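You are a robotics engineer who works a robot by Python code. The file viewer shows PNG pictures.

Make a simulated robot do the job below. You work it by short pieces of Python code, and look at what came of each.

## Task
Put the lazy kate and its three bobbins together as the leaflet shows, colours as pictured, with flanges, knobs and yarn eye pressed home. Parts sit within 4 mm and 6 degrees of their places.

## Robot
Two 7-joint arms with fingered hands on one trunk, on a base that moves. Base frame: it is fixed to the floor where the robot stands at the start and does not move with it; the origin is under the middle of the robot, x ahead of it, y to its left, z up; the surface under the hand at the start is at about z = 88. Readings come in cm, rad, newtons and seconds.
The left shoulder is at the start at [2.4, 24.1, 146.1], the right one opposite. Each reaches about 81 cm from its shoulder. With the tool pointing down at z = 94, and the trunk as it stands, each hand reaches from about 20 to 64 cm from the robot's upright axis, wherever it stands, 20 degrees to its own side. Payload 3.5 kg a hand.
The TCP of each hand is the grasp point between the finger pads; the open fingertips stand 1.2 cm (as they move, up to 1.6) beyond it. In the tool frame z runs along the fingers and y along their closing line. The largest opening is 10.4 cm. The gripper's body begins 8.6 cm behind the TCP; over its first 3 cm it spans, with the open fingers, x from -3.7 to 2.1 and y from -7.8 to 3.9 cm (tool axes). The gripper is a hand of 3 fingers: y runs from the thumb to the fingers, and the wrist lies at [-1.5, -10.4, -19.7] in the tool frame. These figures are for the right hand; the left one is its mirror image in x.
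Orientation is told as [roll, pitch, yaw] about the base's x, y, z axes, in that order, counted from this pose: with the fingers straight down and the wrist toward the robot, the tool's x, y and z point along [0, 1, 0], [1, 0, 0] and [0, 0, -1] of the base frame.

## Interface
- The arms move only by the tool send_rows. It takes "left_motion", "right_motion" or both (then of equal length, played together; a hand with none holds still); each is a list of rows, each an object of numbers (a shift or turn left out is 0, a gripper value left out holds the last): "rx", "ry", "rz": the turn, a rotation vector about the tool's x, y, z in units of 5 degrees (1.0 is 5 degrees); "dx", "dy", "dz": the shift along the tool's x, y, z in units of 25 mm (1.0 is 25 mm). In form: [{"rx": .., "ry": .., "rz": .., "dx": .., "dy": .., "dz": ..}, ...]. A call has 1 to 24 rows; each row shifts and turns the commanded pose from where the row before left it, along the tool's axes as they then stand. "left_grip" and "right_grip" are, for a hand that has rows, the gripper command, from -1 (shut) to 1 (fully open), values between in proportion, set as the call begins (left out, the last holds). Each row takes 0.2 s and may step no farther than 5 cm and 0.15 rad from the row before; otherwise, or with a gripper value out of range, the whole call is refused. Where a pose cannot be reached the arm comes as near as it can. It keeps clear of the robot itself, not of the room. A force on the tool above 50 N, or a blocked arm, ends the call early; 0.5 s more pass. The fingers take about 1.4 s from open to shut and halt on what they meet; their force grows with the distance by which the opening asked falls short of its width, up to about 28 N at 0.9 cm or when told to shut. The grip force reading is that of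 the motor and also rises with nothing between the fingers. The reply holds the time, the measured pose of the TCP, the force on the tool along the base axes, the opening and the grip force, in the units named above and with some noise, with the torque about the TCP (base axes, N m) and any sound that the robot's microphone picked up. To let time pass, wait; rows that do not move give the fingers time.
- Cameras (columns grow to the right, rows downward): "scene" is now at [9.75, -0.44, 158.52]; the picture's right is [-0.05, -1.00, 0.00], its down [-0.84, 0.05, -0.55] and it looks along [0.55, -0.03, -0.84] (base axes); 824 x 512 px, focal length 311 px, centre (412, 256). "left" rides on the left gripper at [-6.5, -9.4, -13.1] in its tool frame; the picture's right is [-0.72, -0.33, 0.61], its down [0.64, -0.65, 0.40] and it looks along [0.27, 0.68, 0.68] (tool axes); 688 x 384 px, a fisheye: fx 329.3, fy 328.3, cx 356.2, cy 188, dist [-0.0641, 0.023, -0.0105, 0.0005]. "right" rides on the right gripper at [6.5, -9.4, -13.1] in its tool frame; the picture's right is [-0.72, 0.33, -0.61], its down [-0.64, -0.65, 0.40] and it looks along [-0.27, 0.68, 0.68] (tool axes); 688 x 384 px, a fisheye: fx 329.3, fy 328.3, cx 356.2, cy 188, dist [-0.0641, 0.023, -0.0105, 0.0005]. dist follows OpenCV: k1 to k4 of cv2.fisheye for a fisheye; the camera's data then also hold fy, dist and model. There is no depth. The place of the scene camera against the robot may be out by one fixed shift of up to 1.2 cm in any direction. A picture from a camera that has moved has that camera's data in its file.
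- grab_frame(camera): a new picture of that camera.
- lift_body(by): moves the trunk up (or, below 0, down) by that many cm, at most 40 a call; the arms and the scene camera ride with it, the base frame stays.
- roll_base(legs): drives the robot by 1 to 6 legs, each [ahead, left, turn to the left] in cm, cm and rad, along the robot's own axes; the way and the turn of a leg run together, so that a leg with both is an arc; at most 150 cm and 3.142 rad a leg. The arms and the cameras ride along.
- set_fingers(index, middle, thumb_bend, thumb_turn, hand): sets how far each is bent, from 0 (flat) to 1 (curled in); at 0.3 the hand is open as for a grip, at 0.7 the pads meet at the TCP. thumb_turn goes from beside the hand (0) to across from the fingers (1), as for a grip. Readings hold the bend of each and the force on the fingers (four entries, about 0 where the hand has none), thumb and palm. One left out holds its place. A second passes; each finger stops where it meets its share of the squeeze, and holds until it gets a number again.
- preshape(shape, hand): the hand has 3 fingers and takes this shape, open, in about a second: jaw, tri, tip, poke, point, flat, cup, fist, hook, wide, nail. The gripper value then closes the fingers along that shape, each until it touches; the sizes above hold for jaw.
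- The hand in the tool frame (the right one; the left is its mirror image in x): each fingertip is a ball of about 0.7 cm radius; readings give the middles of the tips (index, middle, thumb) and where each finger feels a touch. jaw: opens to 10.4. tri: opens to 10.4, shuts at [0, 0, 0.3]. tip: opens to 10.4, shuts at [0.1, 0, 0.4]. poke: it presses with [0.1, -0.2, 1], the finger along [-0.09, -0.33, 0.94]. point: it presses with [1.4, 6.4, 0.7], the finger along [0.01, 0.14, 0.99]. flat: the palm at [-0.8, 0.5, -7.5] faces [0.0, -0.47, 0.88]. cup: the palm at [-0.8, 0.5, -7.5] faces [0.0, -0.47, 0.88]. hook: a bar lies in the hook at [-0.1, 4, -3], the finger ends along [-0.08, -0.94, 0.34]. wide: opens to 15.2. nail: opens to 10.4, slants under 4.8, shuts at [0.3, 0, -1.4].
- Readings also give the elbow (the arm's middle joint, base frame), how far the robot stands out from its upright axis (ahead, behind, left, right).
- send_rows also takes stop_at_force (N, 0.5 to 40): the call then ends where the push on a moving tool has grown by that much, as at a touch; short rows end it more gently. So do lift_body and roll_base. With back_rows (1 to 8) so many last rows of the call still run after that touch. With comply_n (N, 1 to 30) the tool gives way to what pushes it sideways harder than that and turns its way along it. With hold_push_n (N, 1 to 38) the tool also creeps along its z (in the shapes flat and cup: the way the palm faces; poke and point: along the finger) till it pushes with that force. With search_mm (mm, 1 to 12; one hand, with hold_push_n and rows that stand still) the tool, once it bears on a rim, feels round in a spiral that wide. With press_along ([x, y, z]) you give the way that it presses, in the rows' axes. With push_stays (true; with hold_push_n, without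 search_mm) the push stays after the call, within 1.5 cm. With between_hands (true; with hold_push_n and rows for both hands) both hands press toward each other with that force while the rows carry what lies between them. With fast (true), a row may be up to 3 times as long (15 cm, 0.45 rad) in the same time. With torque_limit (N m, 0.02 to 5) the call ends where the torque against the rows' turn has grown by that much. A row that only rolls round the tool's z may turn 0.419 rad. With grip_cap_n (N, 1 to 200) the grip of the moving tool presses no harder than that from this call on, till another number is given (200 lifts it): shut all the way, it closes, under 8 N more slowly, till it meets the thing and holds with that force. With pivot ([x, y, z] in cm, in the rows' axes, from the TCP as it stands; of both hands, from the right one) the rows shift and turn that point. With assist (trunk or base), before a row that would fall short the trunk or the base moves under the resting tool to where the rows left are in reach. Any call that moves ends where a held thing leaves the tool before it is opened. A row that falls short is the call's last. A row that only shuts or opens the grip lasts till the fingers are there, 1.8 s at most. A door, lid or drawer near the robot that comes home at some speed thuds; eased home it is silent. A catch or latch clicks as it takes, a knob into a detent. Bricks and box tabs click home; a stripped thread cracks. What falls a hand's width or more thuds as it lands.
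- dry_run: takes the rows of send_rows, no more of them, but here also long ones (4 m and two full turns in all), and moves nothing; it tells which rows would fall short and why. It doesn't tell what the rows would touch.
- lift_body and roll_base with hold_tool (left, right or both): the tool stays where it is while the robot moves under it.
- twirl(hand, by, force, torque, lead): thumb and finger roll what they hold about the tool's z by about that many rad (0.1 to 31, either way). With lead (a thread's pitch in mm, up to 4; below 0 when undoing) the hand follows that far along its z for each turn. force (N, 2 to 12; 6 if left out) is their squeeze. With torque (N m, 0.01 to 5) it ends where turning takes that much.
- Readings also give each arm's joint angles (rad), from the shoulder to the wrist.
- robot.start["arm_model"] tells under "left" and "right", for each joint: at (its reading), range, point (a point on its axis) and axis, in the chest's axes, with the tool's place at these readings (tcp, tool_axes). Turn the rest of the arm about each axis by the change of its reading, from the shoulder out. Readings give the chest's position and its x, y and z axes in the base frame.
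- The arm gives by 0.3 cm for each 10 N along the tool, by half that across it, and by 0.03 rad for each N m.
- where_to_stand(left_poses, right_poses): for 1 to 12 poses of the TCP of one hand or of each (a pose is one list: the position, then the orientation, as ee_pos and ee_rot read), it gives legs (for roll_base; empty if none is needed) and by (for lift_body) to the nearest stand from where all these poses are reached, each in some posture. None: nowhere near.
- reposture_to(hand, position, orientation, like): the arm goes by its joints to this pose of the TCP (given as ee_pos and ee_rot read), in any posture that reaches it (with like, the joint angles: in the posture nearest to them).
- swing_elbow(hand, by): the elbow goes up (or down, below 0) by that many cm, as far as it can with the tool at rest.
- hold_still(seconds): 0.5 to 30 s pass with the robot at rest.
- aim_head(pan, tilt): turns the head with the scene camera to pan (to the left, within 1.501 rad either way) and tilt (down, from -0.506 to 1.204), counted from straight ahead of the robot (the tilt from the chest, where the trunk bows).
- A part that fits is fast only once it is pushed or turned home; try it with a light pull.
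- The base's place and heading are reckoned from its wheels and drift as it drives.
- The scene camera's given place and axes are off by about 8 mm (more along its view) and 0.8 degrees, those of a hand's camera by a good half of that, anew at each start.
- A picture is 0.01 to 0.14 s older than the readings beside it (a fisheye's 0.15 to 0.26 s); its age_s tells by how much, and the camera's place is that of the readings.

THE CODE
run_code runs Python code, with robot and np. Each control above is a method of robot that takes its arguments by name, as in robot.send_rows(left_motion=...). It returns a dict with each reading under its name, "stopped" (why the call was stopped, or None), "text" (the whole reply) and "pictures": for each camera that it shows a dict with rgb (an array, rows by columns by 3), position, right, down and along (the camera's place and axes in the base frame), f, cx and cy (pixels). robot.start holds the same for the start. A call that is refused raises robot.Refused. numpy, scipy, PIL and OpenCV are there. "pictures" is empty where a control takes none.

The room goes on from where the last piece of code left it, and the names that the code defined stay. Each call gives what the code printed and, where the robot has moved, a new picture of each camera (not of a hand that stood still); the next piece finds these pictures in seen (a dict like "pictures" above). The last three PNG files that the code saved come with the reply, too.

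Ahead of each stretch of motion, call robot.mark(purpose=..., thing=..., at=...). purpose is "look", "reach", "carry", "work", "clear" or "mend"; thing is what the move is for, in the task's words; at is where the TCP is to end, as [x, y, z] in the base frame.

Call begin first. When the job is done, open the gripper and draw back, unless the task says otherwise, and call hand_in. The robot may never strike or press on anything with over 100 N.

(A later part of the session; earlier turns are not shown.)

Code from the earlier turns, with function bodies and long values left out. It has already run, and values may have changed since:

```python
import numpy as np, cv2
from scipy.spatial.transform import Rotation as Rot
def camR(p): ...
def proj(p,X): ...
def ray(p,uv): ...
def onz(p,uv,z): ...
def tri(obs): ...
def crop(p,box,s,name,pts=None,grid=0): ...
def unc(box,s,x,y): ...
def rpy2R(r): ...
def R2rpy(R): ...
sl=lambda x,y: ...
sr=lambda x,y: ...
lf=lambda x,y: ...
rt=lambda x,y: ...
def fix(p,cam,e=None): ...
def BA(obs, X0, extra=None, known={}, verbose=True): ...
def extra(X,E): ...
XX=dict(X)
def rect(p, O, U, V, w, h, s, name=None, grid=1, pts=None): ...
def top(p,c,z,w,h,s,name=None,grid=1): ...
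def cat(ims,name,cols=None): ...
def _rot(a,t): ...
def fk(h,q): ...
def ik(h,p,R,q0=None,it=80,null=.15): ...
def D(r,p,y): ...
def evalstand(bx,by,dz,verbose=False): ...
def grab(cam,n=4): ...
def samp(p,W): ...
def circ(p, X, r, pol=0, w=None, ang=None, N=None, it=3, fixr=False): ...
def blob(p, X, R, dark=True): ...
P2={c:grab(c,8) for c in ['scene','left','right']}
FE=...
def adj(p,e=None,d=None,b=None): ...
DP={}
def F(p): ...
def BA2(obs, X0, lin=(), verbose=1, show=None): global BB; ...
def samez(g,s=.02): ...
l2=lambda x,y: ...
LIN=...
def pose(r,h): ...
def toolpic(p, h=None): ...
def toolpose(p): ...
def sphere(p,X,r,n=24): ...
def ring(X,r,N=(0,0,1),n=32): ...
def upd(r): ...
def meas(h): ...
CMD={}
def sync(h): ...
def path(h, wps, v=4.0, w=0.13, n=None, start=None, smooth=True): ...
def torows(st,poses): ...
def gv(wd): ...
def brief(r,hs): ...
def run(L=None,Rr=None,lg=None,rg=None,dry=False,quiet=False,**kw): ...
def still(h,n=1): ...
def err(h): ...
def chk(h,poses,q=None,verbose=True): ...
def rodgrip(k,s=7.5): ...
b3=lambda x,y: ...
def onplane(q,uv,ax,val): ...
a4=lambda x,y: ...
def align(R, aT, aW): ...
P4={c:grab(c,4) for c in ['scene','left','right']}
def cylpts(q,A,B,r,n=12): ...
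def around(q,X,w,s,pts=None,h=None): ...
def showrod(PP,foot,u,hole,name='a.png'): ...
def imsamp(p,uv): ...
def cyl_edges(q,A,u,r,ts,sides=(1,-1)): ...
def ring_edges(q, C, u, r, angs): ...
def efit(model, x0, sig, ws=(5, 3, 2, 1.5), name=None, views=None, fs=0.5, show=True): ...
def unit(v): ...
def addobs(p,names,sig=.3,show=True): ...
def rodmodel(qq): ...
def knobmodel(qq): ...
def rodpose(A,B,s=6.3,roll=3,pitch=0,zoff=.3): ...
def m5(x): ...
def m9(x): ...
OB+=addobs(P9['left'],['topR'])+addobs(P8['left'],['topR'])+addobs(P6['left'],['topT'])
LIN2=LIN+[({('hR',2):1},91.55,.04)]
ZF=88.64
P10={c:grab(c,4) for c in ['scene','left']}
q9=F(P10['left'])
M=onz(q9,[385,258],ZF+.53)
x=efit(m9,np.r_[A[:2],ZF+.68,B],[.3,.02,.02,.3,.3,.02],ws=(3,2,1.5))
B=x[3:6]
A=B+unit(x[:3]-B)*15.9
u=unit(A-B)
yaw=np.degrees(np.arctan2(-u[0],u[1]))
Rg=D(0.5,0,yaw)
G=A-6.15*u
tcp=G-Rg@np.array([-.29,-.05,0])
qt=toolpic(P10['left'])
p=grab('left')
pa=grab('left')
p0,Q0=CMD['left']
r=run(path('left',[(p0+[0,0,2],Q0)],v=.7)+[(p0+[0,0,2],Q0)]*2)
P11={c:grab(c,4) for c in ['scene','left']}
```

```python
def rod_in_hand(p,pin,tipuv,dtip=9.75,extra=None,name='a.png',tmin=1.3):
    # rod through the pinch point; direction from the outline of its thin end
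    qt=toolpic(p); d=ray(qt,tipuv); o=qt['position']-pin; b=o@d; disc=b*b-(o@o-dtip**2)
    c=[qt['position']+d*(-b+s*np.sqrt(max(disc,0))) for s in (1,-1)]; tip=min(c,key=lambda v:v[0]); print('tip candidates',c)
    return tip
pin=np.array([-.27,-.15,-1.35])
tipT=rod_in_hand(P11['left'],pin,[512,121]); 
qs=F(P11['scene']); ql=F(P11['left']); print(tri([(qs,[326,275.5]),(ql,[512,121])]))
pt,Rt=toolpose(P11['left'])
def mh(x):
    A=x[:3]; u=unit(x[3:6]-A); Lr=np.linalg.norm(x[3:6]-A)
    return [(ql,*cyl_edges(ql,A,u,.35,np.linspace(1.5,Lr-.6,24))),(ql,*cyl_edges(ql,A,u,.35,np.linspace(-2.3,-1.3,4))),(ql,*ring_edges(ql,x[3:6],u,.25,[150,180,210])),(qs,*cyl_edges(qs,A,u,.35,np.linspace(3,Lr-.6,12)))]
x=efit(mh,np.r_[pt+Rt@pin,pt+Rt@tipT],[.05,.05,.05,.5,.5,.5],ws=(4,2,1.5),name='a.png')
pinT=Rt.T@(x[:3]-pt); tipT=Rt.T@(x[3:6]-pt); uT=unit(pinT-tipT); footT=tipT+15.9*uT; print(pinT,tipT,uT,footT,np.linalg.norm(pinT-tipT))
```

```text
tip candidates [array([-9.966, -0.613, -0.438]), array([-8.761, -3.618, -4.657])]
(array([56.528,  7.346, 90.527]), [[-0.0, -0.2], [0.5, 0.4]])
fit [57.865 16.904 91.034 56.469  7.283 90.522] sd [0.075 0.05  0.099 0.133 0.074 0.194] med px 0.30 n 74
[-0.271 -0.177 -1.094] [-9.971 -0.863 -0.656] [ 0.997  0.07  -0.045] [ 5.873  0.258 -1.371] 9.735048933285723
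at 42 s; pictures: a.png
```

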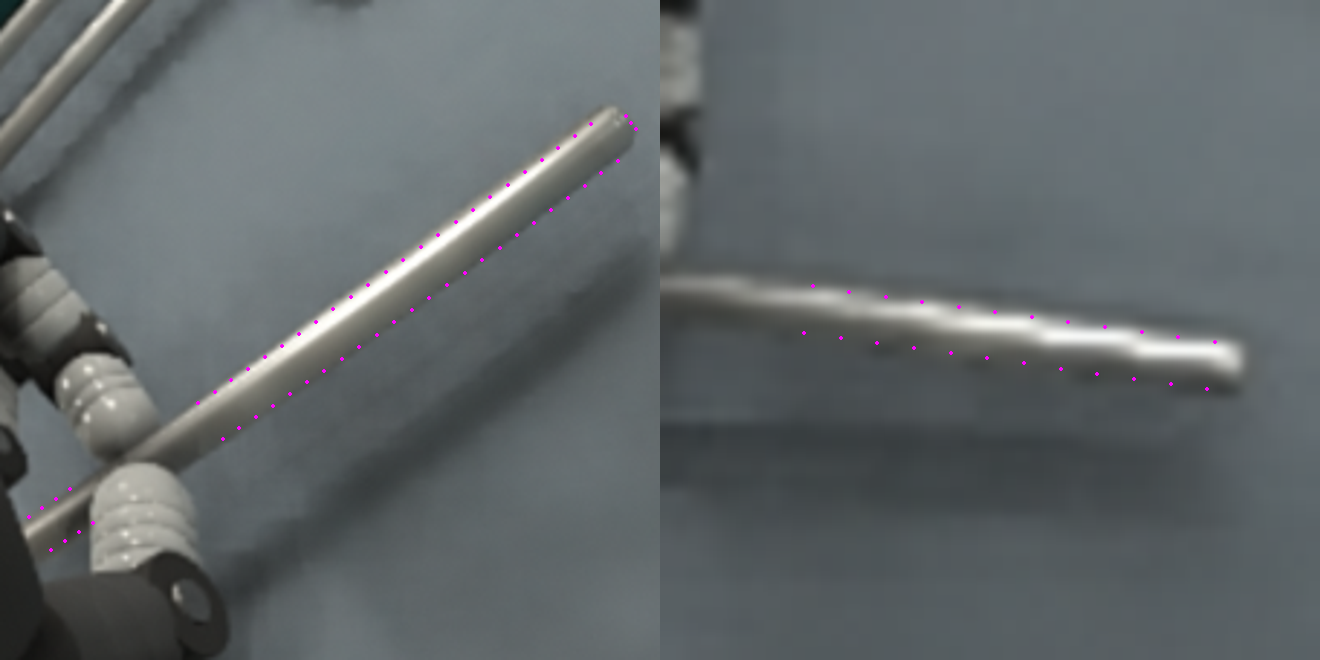

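```python
p0,Q0=CMD['left']
Ri=align(D(-88,0,-6),uT,unit([0,.05,-1])); pi_=XX['hR']+[0,0,1.3]-Ri@footT; print(pi_,np.degrees(R2rpy(Ri)))
L=path('left',[(p0+[-.3,-1.5,5],D(-6,0,-4)),([55,0,101],D(-45,0,-4)),(pi_+[0,9,2.5],D(-80,0,-5)),(pi_,Ri)],v=3.2,w=.11)
L+=[L[-1]]*2
d=run(L,dry=True)
if 'every row' in d['text']:
    robot.mark(purpose='carry',thing='first rod',at=[53.4,-31.2,96.5])
    r=run(L); print(r['left_fingertips'],r.get('left_touch'),err('left'),r['left_elbow'])
    P12={c:grab(c,4) for c in ['scene','left','right']}
    pt,Rt=toolpose(P12['left']); showrod(P12,pt+Rt@footT,Rt@uT,XX['hR'])
```

```text
[ 53.473 -31.253  98.705] [-89.728   4.337  -5.841]
dry 21 every row is in reach
left fingertips at the last pose, as now bent (base frame): [[54.3, -30.0, 98.9], [53.8, -25.4, 97.7], [52.5, -29.6, 98.9]]
t 46.8 stopped None
 left pos [53.31, -31.41, 98.76] rpy [-89.6   4.1  -5.8] F [0.0, -0.4, -1.5] T [-0.01, -0.02, 0.05] w 0.22 gf 6.2 ff [4.9, 0.0, 0.1, 0.0, 5.0, 0.1]
 left_mean force: [0.15, -0.03, -1.12]
 left_touch: [[-0.29, 0.22, -1.29], None, [-0.28, -0.47, -1.29]]
 right_mean force: [0.0, 0.14, -0.14]
 left joints allow a turn about the tool's z of: [0.873, 0.0]
[[-0.46, 0.7, -1.35], [0.95, -0.23, -5.84], [-0.18, -1.1, -1.47]] [[-0.29, 0.22, -1.29], None, [-0.28, -0.47, -1.29]] (array([-0.203, -0.077,  0.118]), array([ 0.1 , -0.24, -0.15])) [29.33, 12.2, 101.81]
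at 47 s; pictures: scene, left, a.png
```

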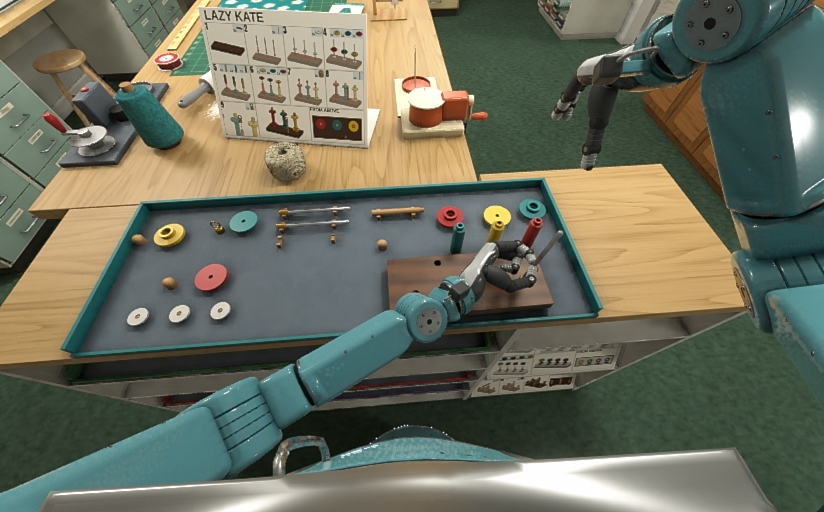

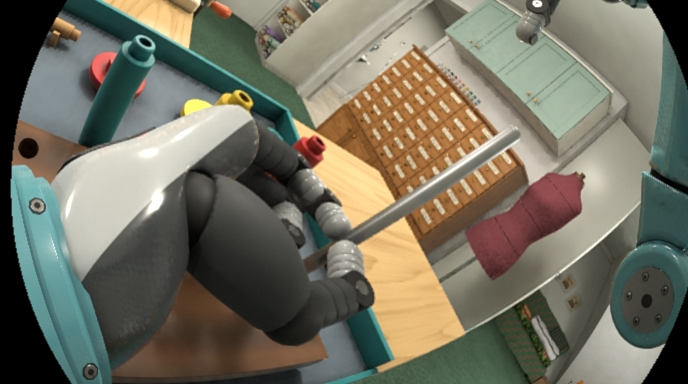

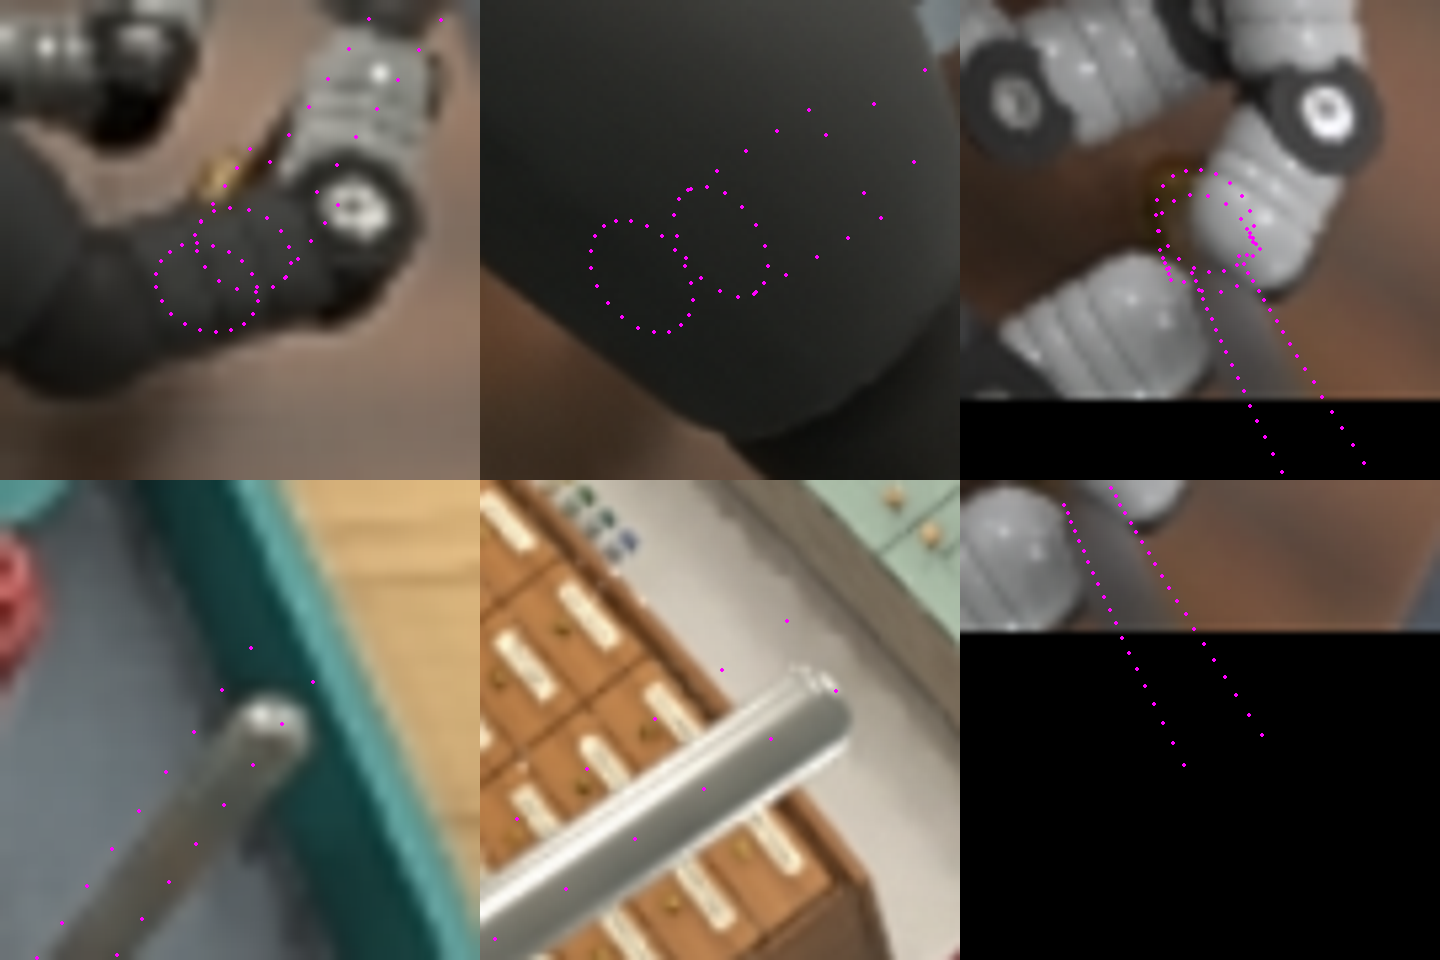

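```python
q=F(P12['left'])
cat([around(q,XX[n],22,8,proj(q,ring(XX[n],rr,n=20))) for n,rr in [('coreT',.42),('coreY',.42),('coreR',.42),('hP',.71)]],'b.png')
new=[]
for n in ['coreT','hP','coreY']:
    X_=blob(q,XX[n],.62 if n[0]=='c' else 1.1); o=circ(q,X_,FE[n][0],1,w=.2); print(n,o[0]-XX[n],o[1:]); new.append((n,P12['left'],proj(q,o[0]),.4 if n!='coreY' else 1))
crop(P12['right'],(0,200,260,384),5,'c.png',grid=10)
```

```text
coreT [ 0.471 -0.213  0.   ] (np.float64(0.43538535306505666), 0.011903543568340447, 48)
hP [ 0.217 -0.127  0.   ] (np.float64(0.7290450532335), 0.005761105157194524, 48)
coreY [ 0.407 -0.354  0.   ] (np.float64(0.4023332169806933), 0.02366555804115328, 48)
at 47 s; pictures: b.png, c.png
```

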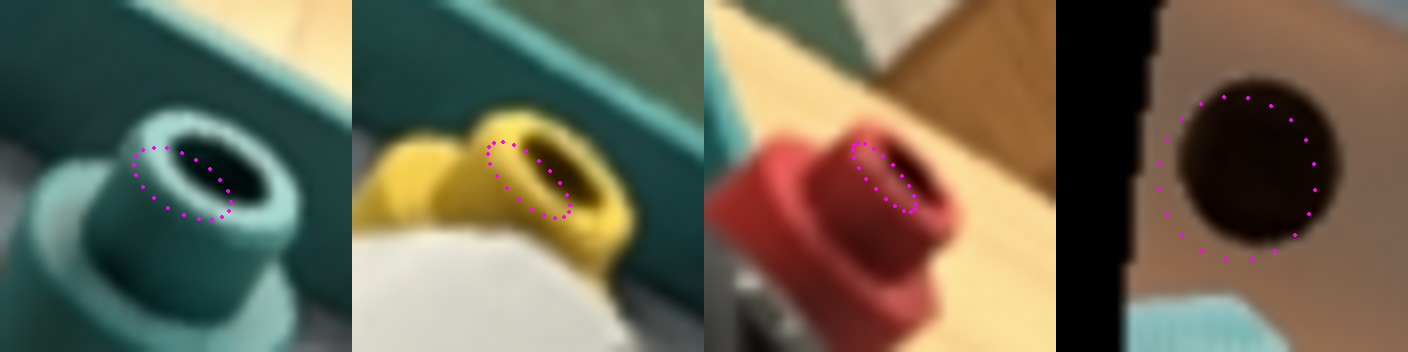

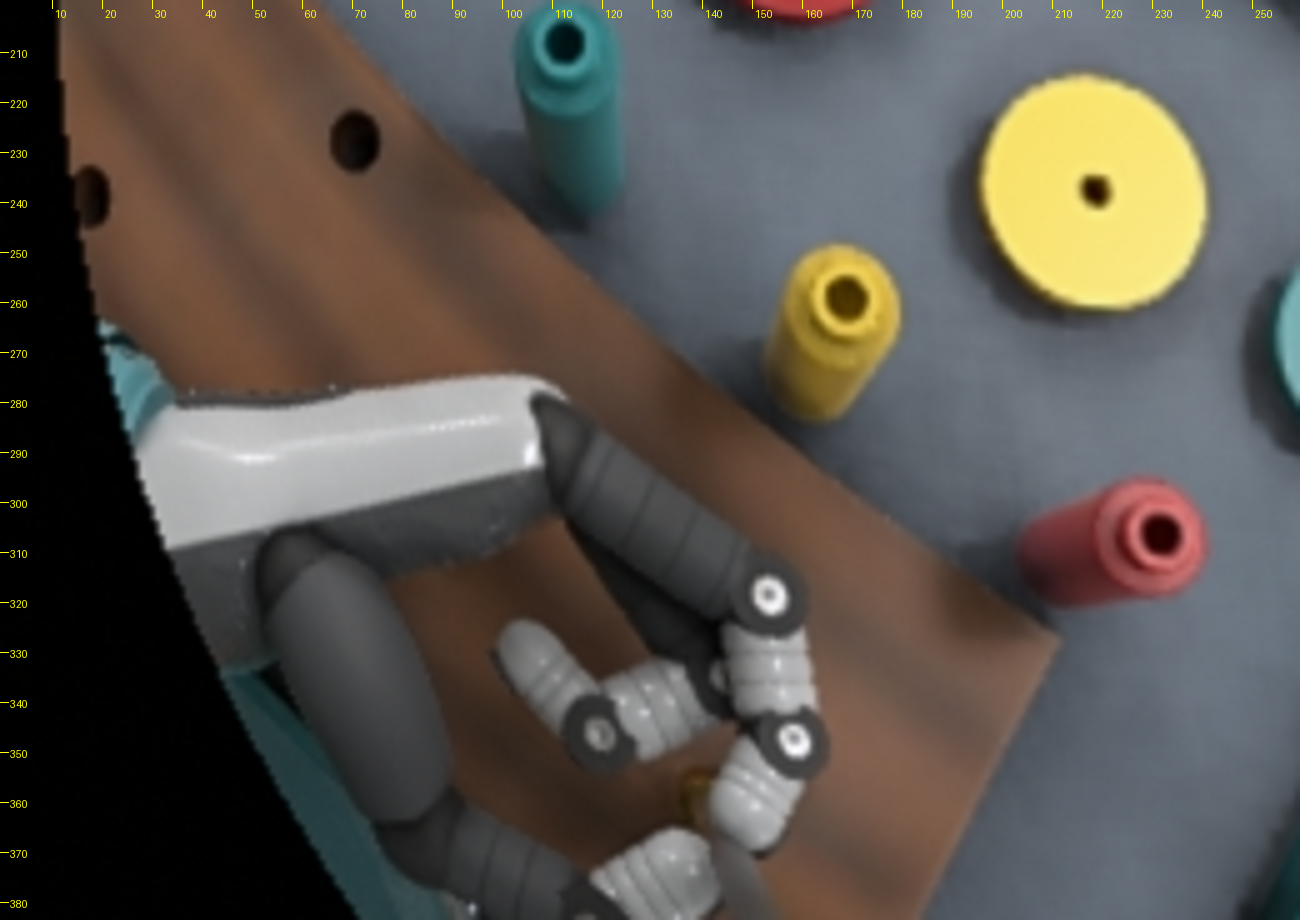

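```python
OB+=new+[('coreR',P12['left'],proj(q,XX['coreR'])+np.array([(908-885)/8,(165-177)/8]),1.0)]
OB+=addobs(P12['right'],['hP','coreT','coreY','coreR','topY','botR'],show=False)+addobs(P12['scene'],['hP','coreT','coreY','coreR','topY','botR','topT','topR','w1','w2','w3','botY'],.25,show=False)
BA2(OB,XX,LIN,1,show=['rod2tip','hR','hL','coreT','topR'])
print(DP[id(P12['left'])])
BA2(OB,XX,LIN2,1,show=['rod2tip','hR','hL','coreT','topR'])
print(DP[id(P12['left'])])
```

```text
scene [ 0.177 -1.005 -1.622] [ 0.473 -0.49   0.113] sd [0.12 0.18 0.12] [0.12 0.1  0.07]
left [0.286 0.117 0.451] [-0.594  0.554 -0.457] sd [0.07 0.11 0.1 ] [0.1  0.1  0.07]
right [ 0.096  0.007 -0.694] [ 0.212  0.054 -0.258] sd [0.12 0.12 0.12] [0.13 0.13 0.11]
base [0.105 0.124 0.003] pic noise [0.3 0.2 0.5 0.1 0.5 0.1 0.5 0.8 0.5 1.  0.2 0.5 0.4 0.3 0.4 0.3 0.7 0.1]
hL [ 51.86 -10.07  91.6 ] sd [0.13 0.06 0.09] px 0.1
hR [ 53.44 -29.9   91.61] sd [0.14 0.09 0.09] px 0.1
coreT [ 62.66 -18.64  98.16] sd [0.14 0.06 0.07] px 3.3
topR [56.9  30.47 90.34] sd [0.13 0.07 0.08] px 0.2
rod2tip [70.82  4.44 90.26] sd [0.16 0.08 0.1 ] px 0.6
[-0.021  0.022 -0.017 -0.    -0.    -0.   ]
scene [ 0.169 -0.98  -1.633] [ 0.488 -0.477  0.114] sd [0.12 0.17 0.12] [0.12 0.1  0.07]
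left [0.289 0.135 0.471] [-0.58   0.553 -0.466] sd [0.07 0.1  0.09] [0.09 0.1  0.07]
right [ 0.107  0.025 -0.679] [ 0.223  0.064 -0.257] sd [0.12 0.12 0.12] [0.13 0.13 0.11]
base [0.094 0.134 0.003] pic noise [0.3 0.2 0.5 0.2 0.5 0.1 0.4 0.8 0.5 0.9 0.2 0.5 0.5 0.3 0.4 0.4 0.7 0.1]
hL [ 51.87 -10.08  91.56] sd [0.13 0.06 0.04] px 0.1
hR [ 53.46 -29.93  91.56] sd [0.14 0.08 0.04] px 0.1
coreT [ 62.67 -18.65  98.13] sd [0.13 0.06 0.05] px 3.2
topR [56.91 30.49 90.31] sd [0.13 0.07 0.06] px 0.2
rod2tip [70.83  4.44 90.23] sd [0.16 0.08 0.09] px 0.5
[-0.029  0.025 -0.019 -0.    -0.    -0.   ]
at 47 s; pictures: none, as the robot has not moved
```

```python
OB=[o for o in OB if not(o[0]=='coreT' and o[1] is P4['left'])]
LIN2=LIN+[({('hR',2):1},91.62,.04)]
BA2(OB,XX,LIN2,0); ZF=88.67
qs,ql,qr=[F(P12[c]) for c in ['scene','left','right']]
pt,Rt=toolpose(P12['left']); pin=np.array([-.28,-.13,-1.25])
tip0,e=tri([(qs,[560,232.5]),(ql,[517.5,133])]); print(tip0,e)
def mh(x):
    A=x[:3]; u=unit(x[3:6]-A); Lr=np.linalg.norm(x[3:6]-A)
    return [(ql,*cyl_edges(ql,A,u,.35,np.linspace(1.5,Lr-.6,24))),(ql,*cyl_edges(ql,A,u,.35,np.linspace(-2.3,-1.3,4))),(ql,*ring_edges(ql,x[3:6],u,.25,[150,180,210])),(qs,*cyl_edges(qs,A,u,.35,np.linspace(2.5,Lr-.6,14))),(qr,*cyl_edges(qr,A,u,.35,np.linspace(1.5,3,4)))]
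x=efit(mh,np.r_[pt+Rt@pin,tip0],[.1,.1,.02,.5,.5,.5],ws=(4,2,1.5),name='a.png')
u=unit(x[:3]-x[3:6]); foot=x[3:6]+15.9*u; print('u',u,'foot',foot,'hole',XX['hR'],'pinT',Rt.T@(x[:3]-pt))
uT=Rt.T@u; footT=Rt.T@(foot-pt); print(uT,footT)
showrod(P12,foot,u,XX['hR'],'b.png')
```

```text
[ 52.581 -30.621 108.507] [[-0.1, -0.2], [0.2, 0.6]]
fit [ 53.063 -30.049  99.12   52.682 -30.699 108.673] sd [0.023 0.039 0.02  0.046 0.083 0.028] med px 0.22 n 93
u [ 0.04   0.068 -0.997] foot [ 53.314 -29.62   92.822] hole [ 53.439 -29.899  91.62 ] pinT [-0.263 -0.361 -1.255]
[ 0.992  0.104 -0.065] [ 6.006  0.295 -1.664]
at 47 s; pictures: a.png, b.png
```

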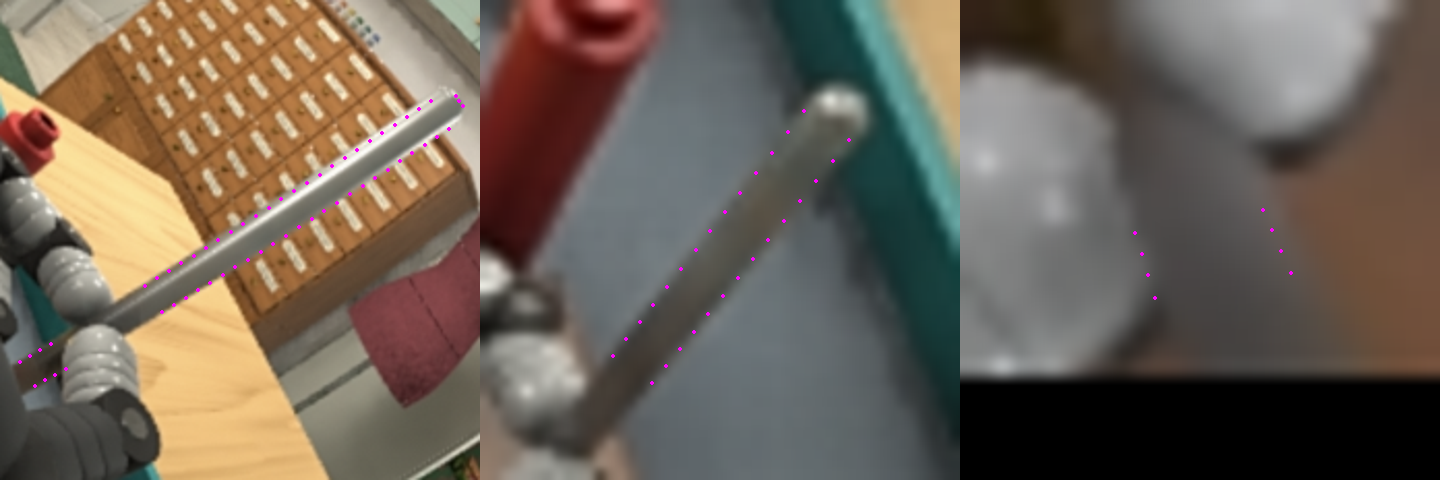

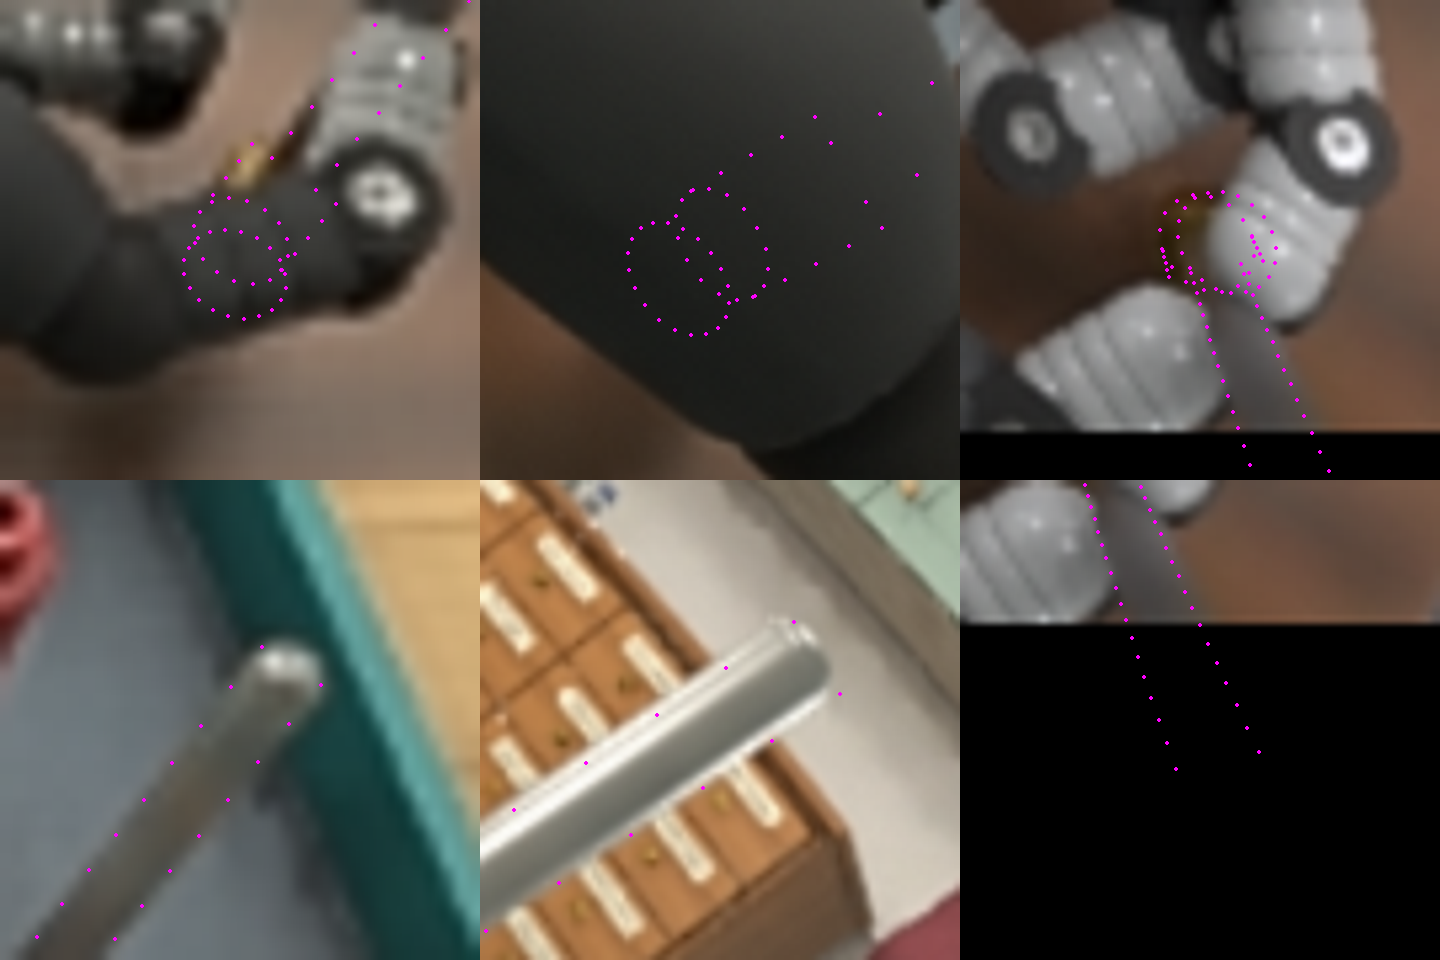

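```python
def corr(h,p,R,k=1.0):
    # the command that should bring the measured pose to (p,R)
    pm,Rm=meas(h); pc,Rc=CMD[h]
    dR=Rot.from_rotvec(k*Rot.from_matrix(Rc@Rm.T).as_rotvec()).as_matrix()
    return np.array(p)+k*(pc-pm),dR@R
pt,Rt=meas('left')
Ri=align(Rt,uT,unit([0,.055,-1])); pi_=XX['hR']+[0,0,.3]-Ri@footT
pc,Rc=corr('left',pi_,Ri,.7)
r=run(path('left',[(pc,Rc)],v=.5)+[(pc,Rc)]*2); print(err('left'))
def rodfit(PP,uT,footT,name='a.png',useR=True):
    pt,Rt=toolpose(PP['left']); qs,ql=F(PP['scene']),F(PP['left']); qr=F(PP['right']) if useR else None
    foot=pt+Rt@footT; u=Rt@uT
    def mh(x):
        A=x[:3]; u=unit(x[3:6]-A); Lr=np.linalg.norm(x[3:6]-A)
        o=[(ql,*cyl_edges(ql,A,u,.35,np.linspace(1.5,Lr-.6,24))),(ql,*cyl_edges(ql,A,u,.35,np.linspace(-2.3,-1.3,4))),(ql,*ring_edges(ql,x[3:6],u,.25,[150,180,210])),(qs,*cyl_edges(qs,A,u,.35,np.linspace(2.5,Lr-.6,14)))]
        if useR: o.append((qr,*cyl_edges(qr,A,u,.35,np.linspace(1.5,3,4))))
        return o
    x=efit(mh,np.r_[foot-6.3*u,foot-15.9*u],[.1,.1,.02,.5,.5,.5],ws=(5,3,2,1.5),name=name)
    u=unit(x[:3]-x[3:6]); foot=x[3:6]+15.9*u
    return u,foot,Rt.T@u,Rt.T@(foot-pt)
P13={c:grab(c,4) for c in ['scene','left','right']}
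u,foot,uT,footT=rodfit(P13,uT,footT); print(u,foot-XX['hR'],uT,footT); showrod(P13,foot,u,XX['hR'],'b.png')
```

```text
t 47.7 stopped None
 left pos [53.57, -31.43, 97.76] rpy [-90.2   6.1  -5.8] F [-0.4, 0.6, -1.0] T [-0.02, 0.02, 0.0] w 0.22 gf 5.6 ff [4.8, 0.0, 0.0, 0.0, 4.9, 0.0]
 left_mean force: [0.29, 0.32, -0.98]
 left_touch: [[-0.31, 0.21, -1.3], None, [-0.22, -0.48, -1.37]]
 right_mean force: [-0.03, -0.17, -0.39]
 left joints allow a turn about the tool's z of: [0.873, 0.0]
(array([-0.076, -0.075, -0.142]), array([ 0.41, -0.42,  0.01]))
fit [ 53.423 -30.142  97.992  53.327 -30.614 107.538] sd [0.031 0.057 0.02  0.043 0.074 0.027] med px 0.32 n 96
[ 0.01   0.049 -0.999] [0.048 0.069 0.038] [ 0.992  0.111 -0.054] [ 6.057  0.254 -1.715]
at 48 s; pictures: scene, left, a.png, b.png
```

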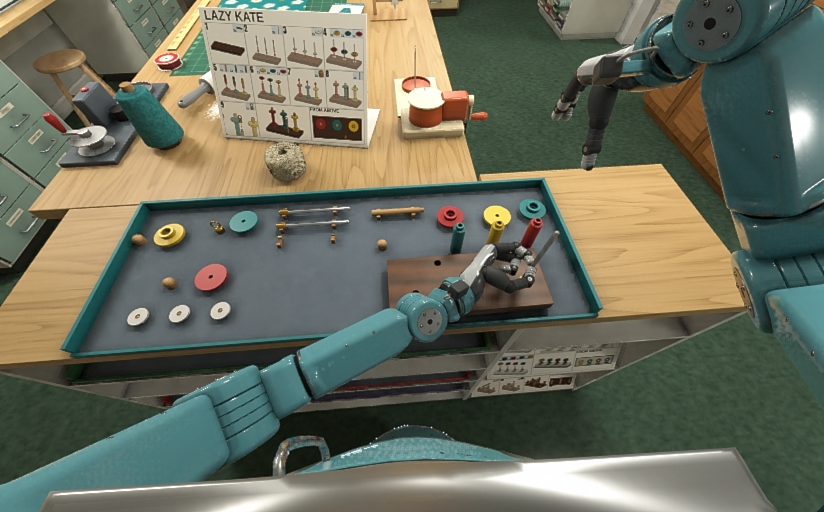

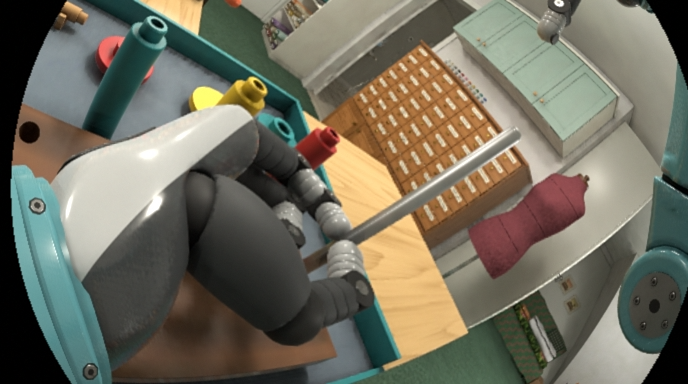

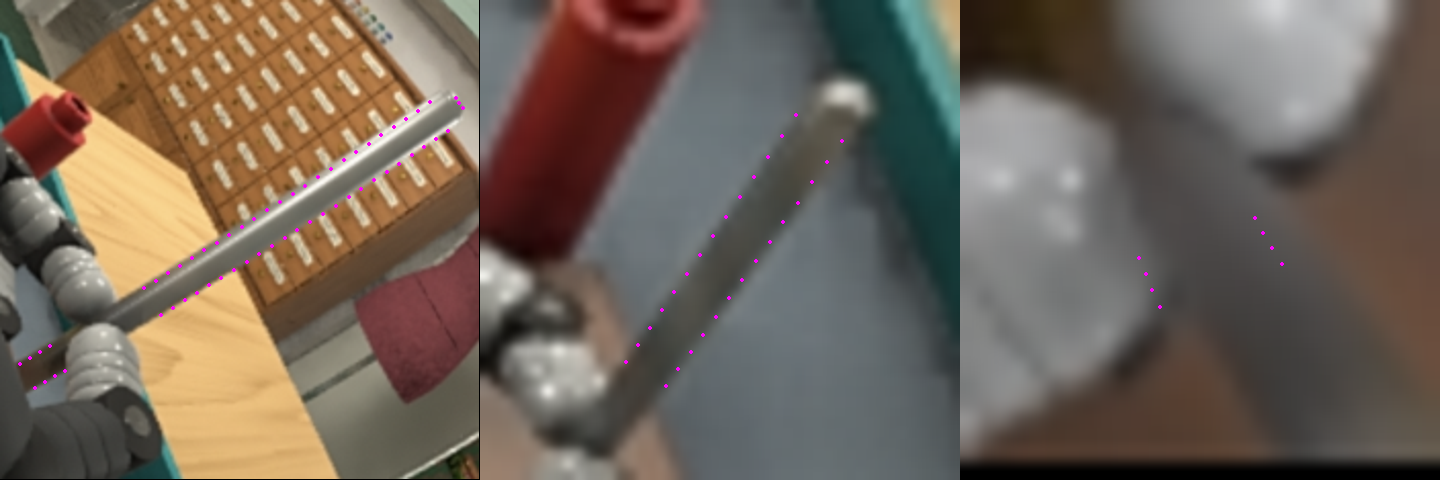

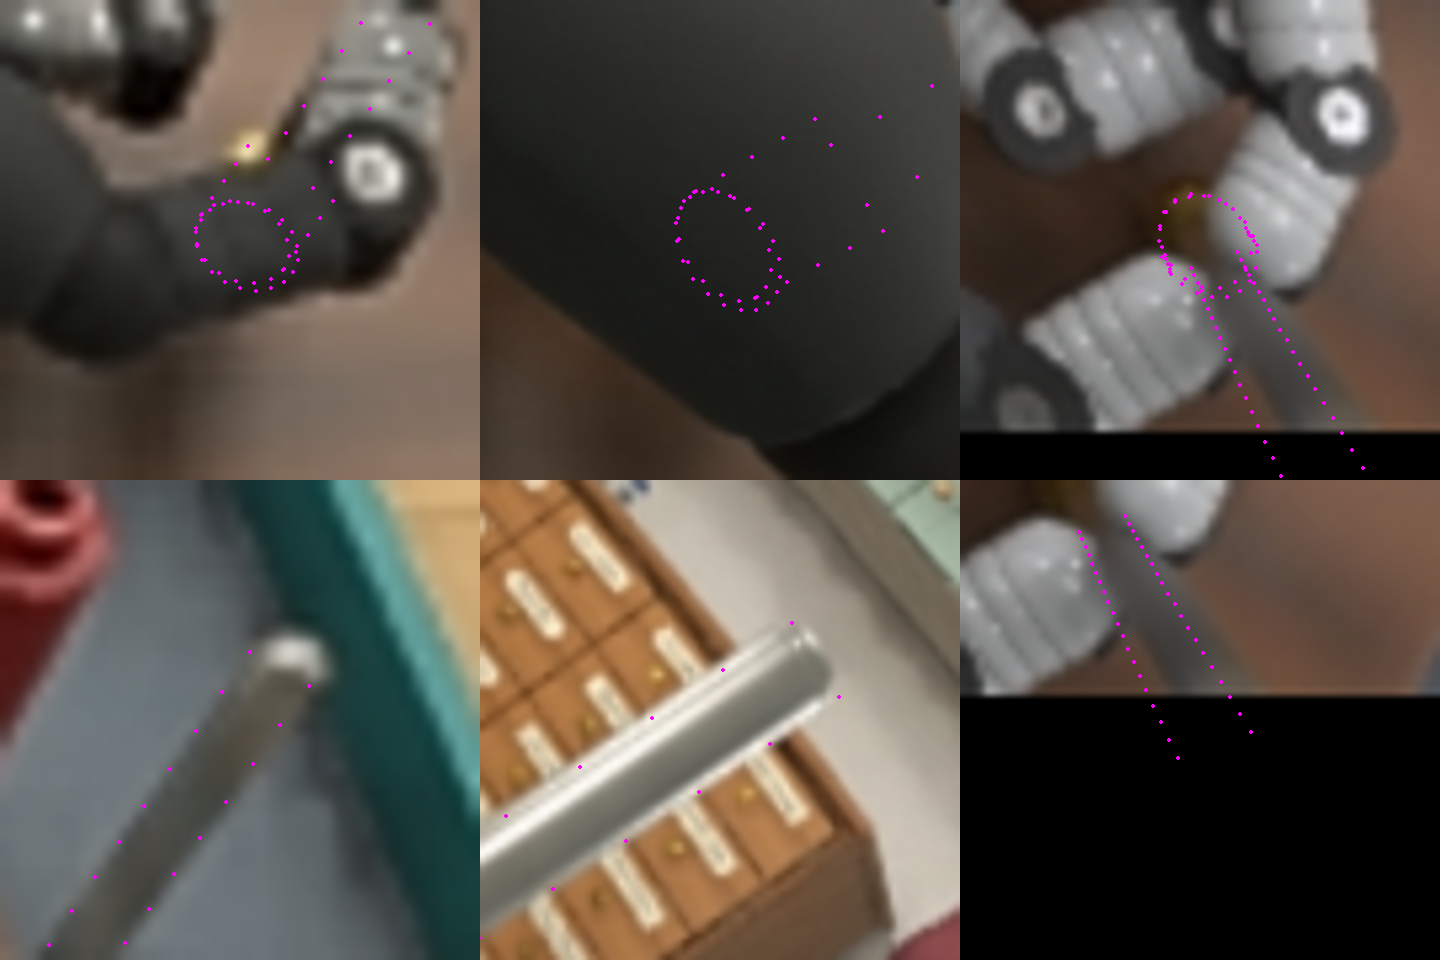

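```python
def gam(p,g=.5):
    q={k:v for k,v in p.items() if k!='_c'}; q['rgb']=(255*(p['rgb']/255.)**g).astype(np.uint8); return q
pr=grab('right',16); q=F(pr); ps=grab('scene',12); qs=F(ps)
ims=[around(gam(qq),XX['hR'],16,15,proj(qq,ring(XX['hR'],.71,n=24))) for qq in (F(P2['right']),q,F(P12['right']))]
ims+=[around(gam(qq),XX['hR']+[0,0,1],12,20,np.vstack([proj(qq,ring(XX['hR']+[0,0,z],.665,n=24)) for z in (0,2.05)])) for qq in (F(P2['scene']),qs)]
cat(ims,'a.png',3)
print(proj(q,XX['hR']+np.array([[0,0,0],[1,0,0],[0,1,0],[0,0,2]])))
```

```text
[[143.436 360.358]
 [147.818 353.609]
 [135.98  354.361]
 [143.875 361.992]]
at 48 s; pictures: a.png
```

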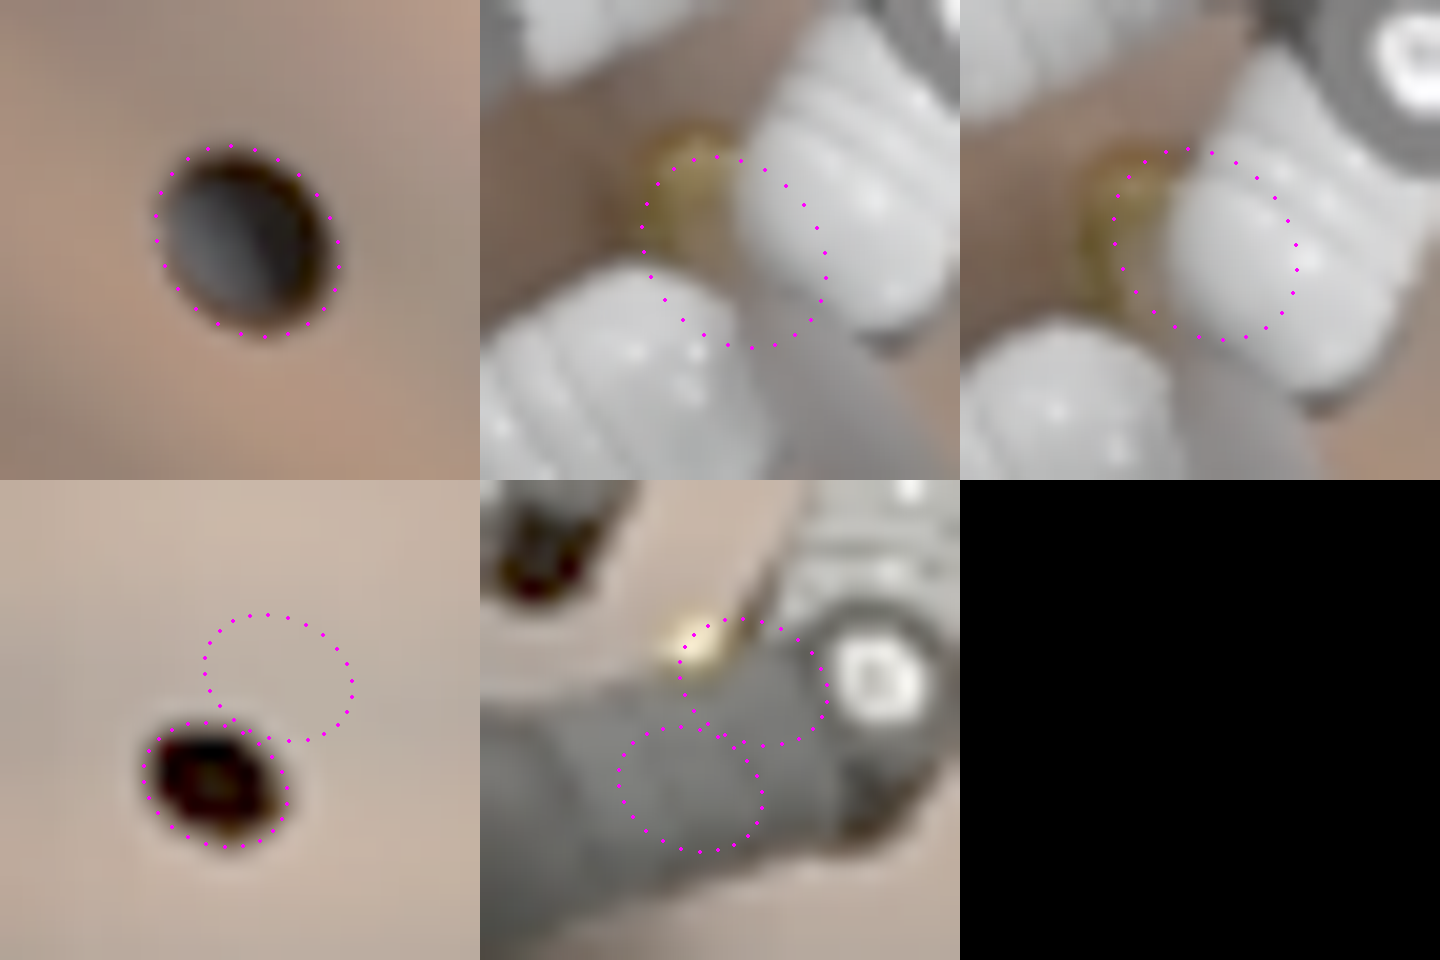

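```python
pt,Rt=meas('left'); footT=footT+Rt.T@np.array([.12,.16,0])
pc,Rc=CMD['left']; pc=pc+[-.16,-.22,.08]
r=run([(pc,Rc)]*3,quiet=True); pt,Rt=meas('left'); print(pt+Rt@footT-XX['hR'],r['left_mean force'])
pr=grab('right',16); q=F(pr); ps=grab('scene',12); qs=F(ps)
cat([around(gam(q),XX['hR'],16,15,proj(q,ring(XX['hR'],.71,n=24))),around(gam(qs),XX['hR']+[0,0,1],12,20,np.vstack([proj(qs,ring(XX['hR']+[0,0,z],.665,n=24)) for z in (0,2.05)]))],'a.png')
```

```text
[-0.068 -0.045  0.06 ] [-0.17, -0.23, -0.17]
at 48 s; pictures: scene, a.png
```

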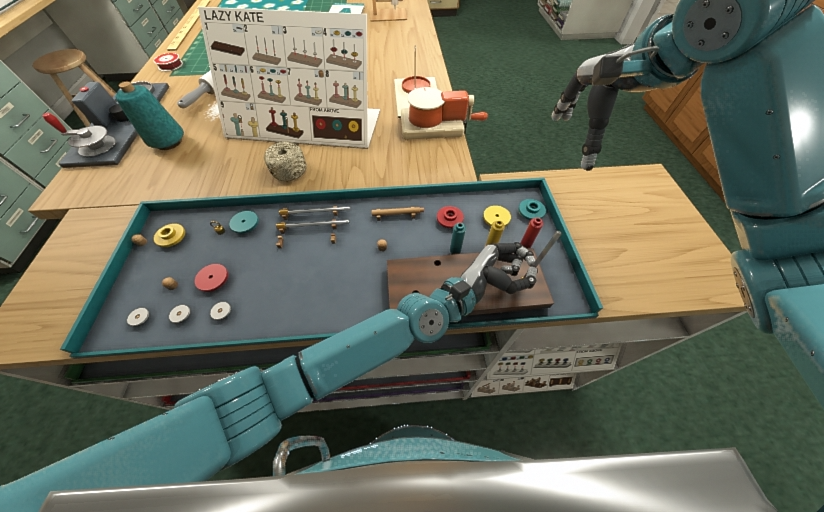

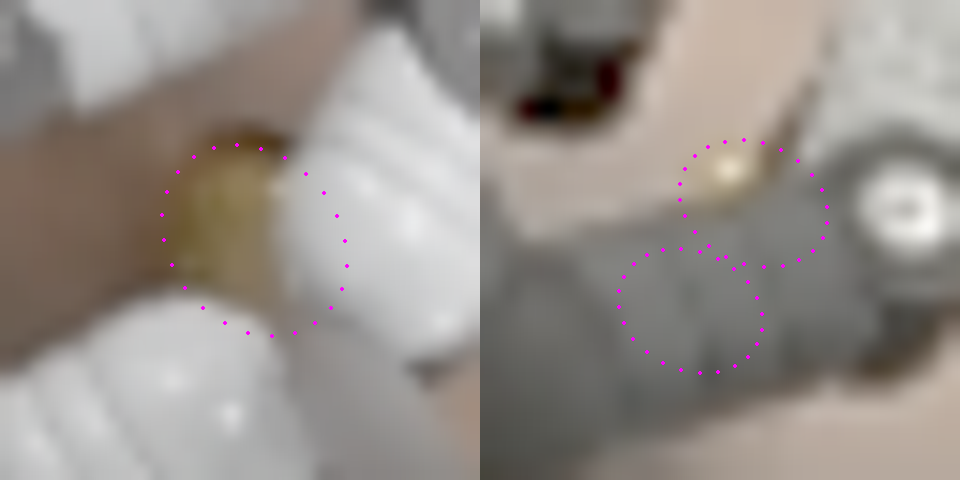

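```python
pc,Rc=CMD['left']; p1=pc+[.05,.06,-.85]
r=run(path('left',[(p1,Rc)],v=.25)+[(p1,Rc)]*2,stop_at_force=2.5); pt,Rt=meas('left'); print(pt+Rt@footT-XX['hR'],r.get('left_touch'))
P14={c:grab(c,6) for c in ['scene','left','right']}
u_,foot_,uT_,footT_=rodfit(P14,uT,footT); print(u_,foot_-XX['hR'],uT_,footT_); showrod(P14,foot_,u_,XX['hR'],'b.png')
```

```text
t 50.0 stopped None
 left pos [53.63, -31.54, 96.93] rpy [-90.2   6.1  -5.8] F [-0.5, 0.9, -1.1] T [-0.01, -0.03, 0.02] w 0.2 gf 6.2 ff [5.4, 0.0, 0.1, 0.0, 5.2, 0.0]
 left_mean force: [-0.37, -0.07, -1.2]
 left_touch: [[-0.28, 0.16, -1.25], None, [-0.36, -0.58, -1.29]]
 right_mean force: [-0.43, -0.03, 0.35]
 left joints allow a turn about the tool's z of: [0.698, -0.175]
[ 0.265  0.156 -0.61 ] [[-0.28, 0.16, -1.25], None, [-0.36, -0.58, -1.29]]
fit [ 53.476 -30.162  97.301  53.649 -30.775 107.012] sd [0.029 0.051 0.02  0.044 0.078 0.027] med px 0.23 n 92
[-0.018  0.063 -0.998] [-0.073  0.124 -0.474] [ 0.995  0.081 -0.064] [ 5.945  0.011 -1.82 ]
at 50 s; pictures: scene, left, a.png, b.png
```

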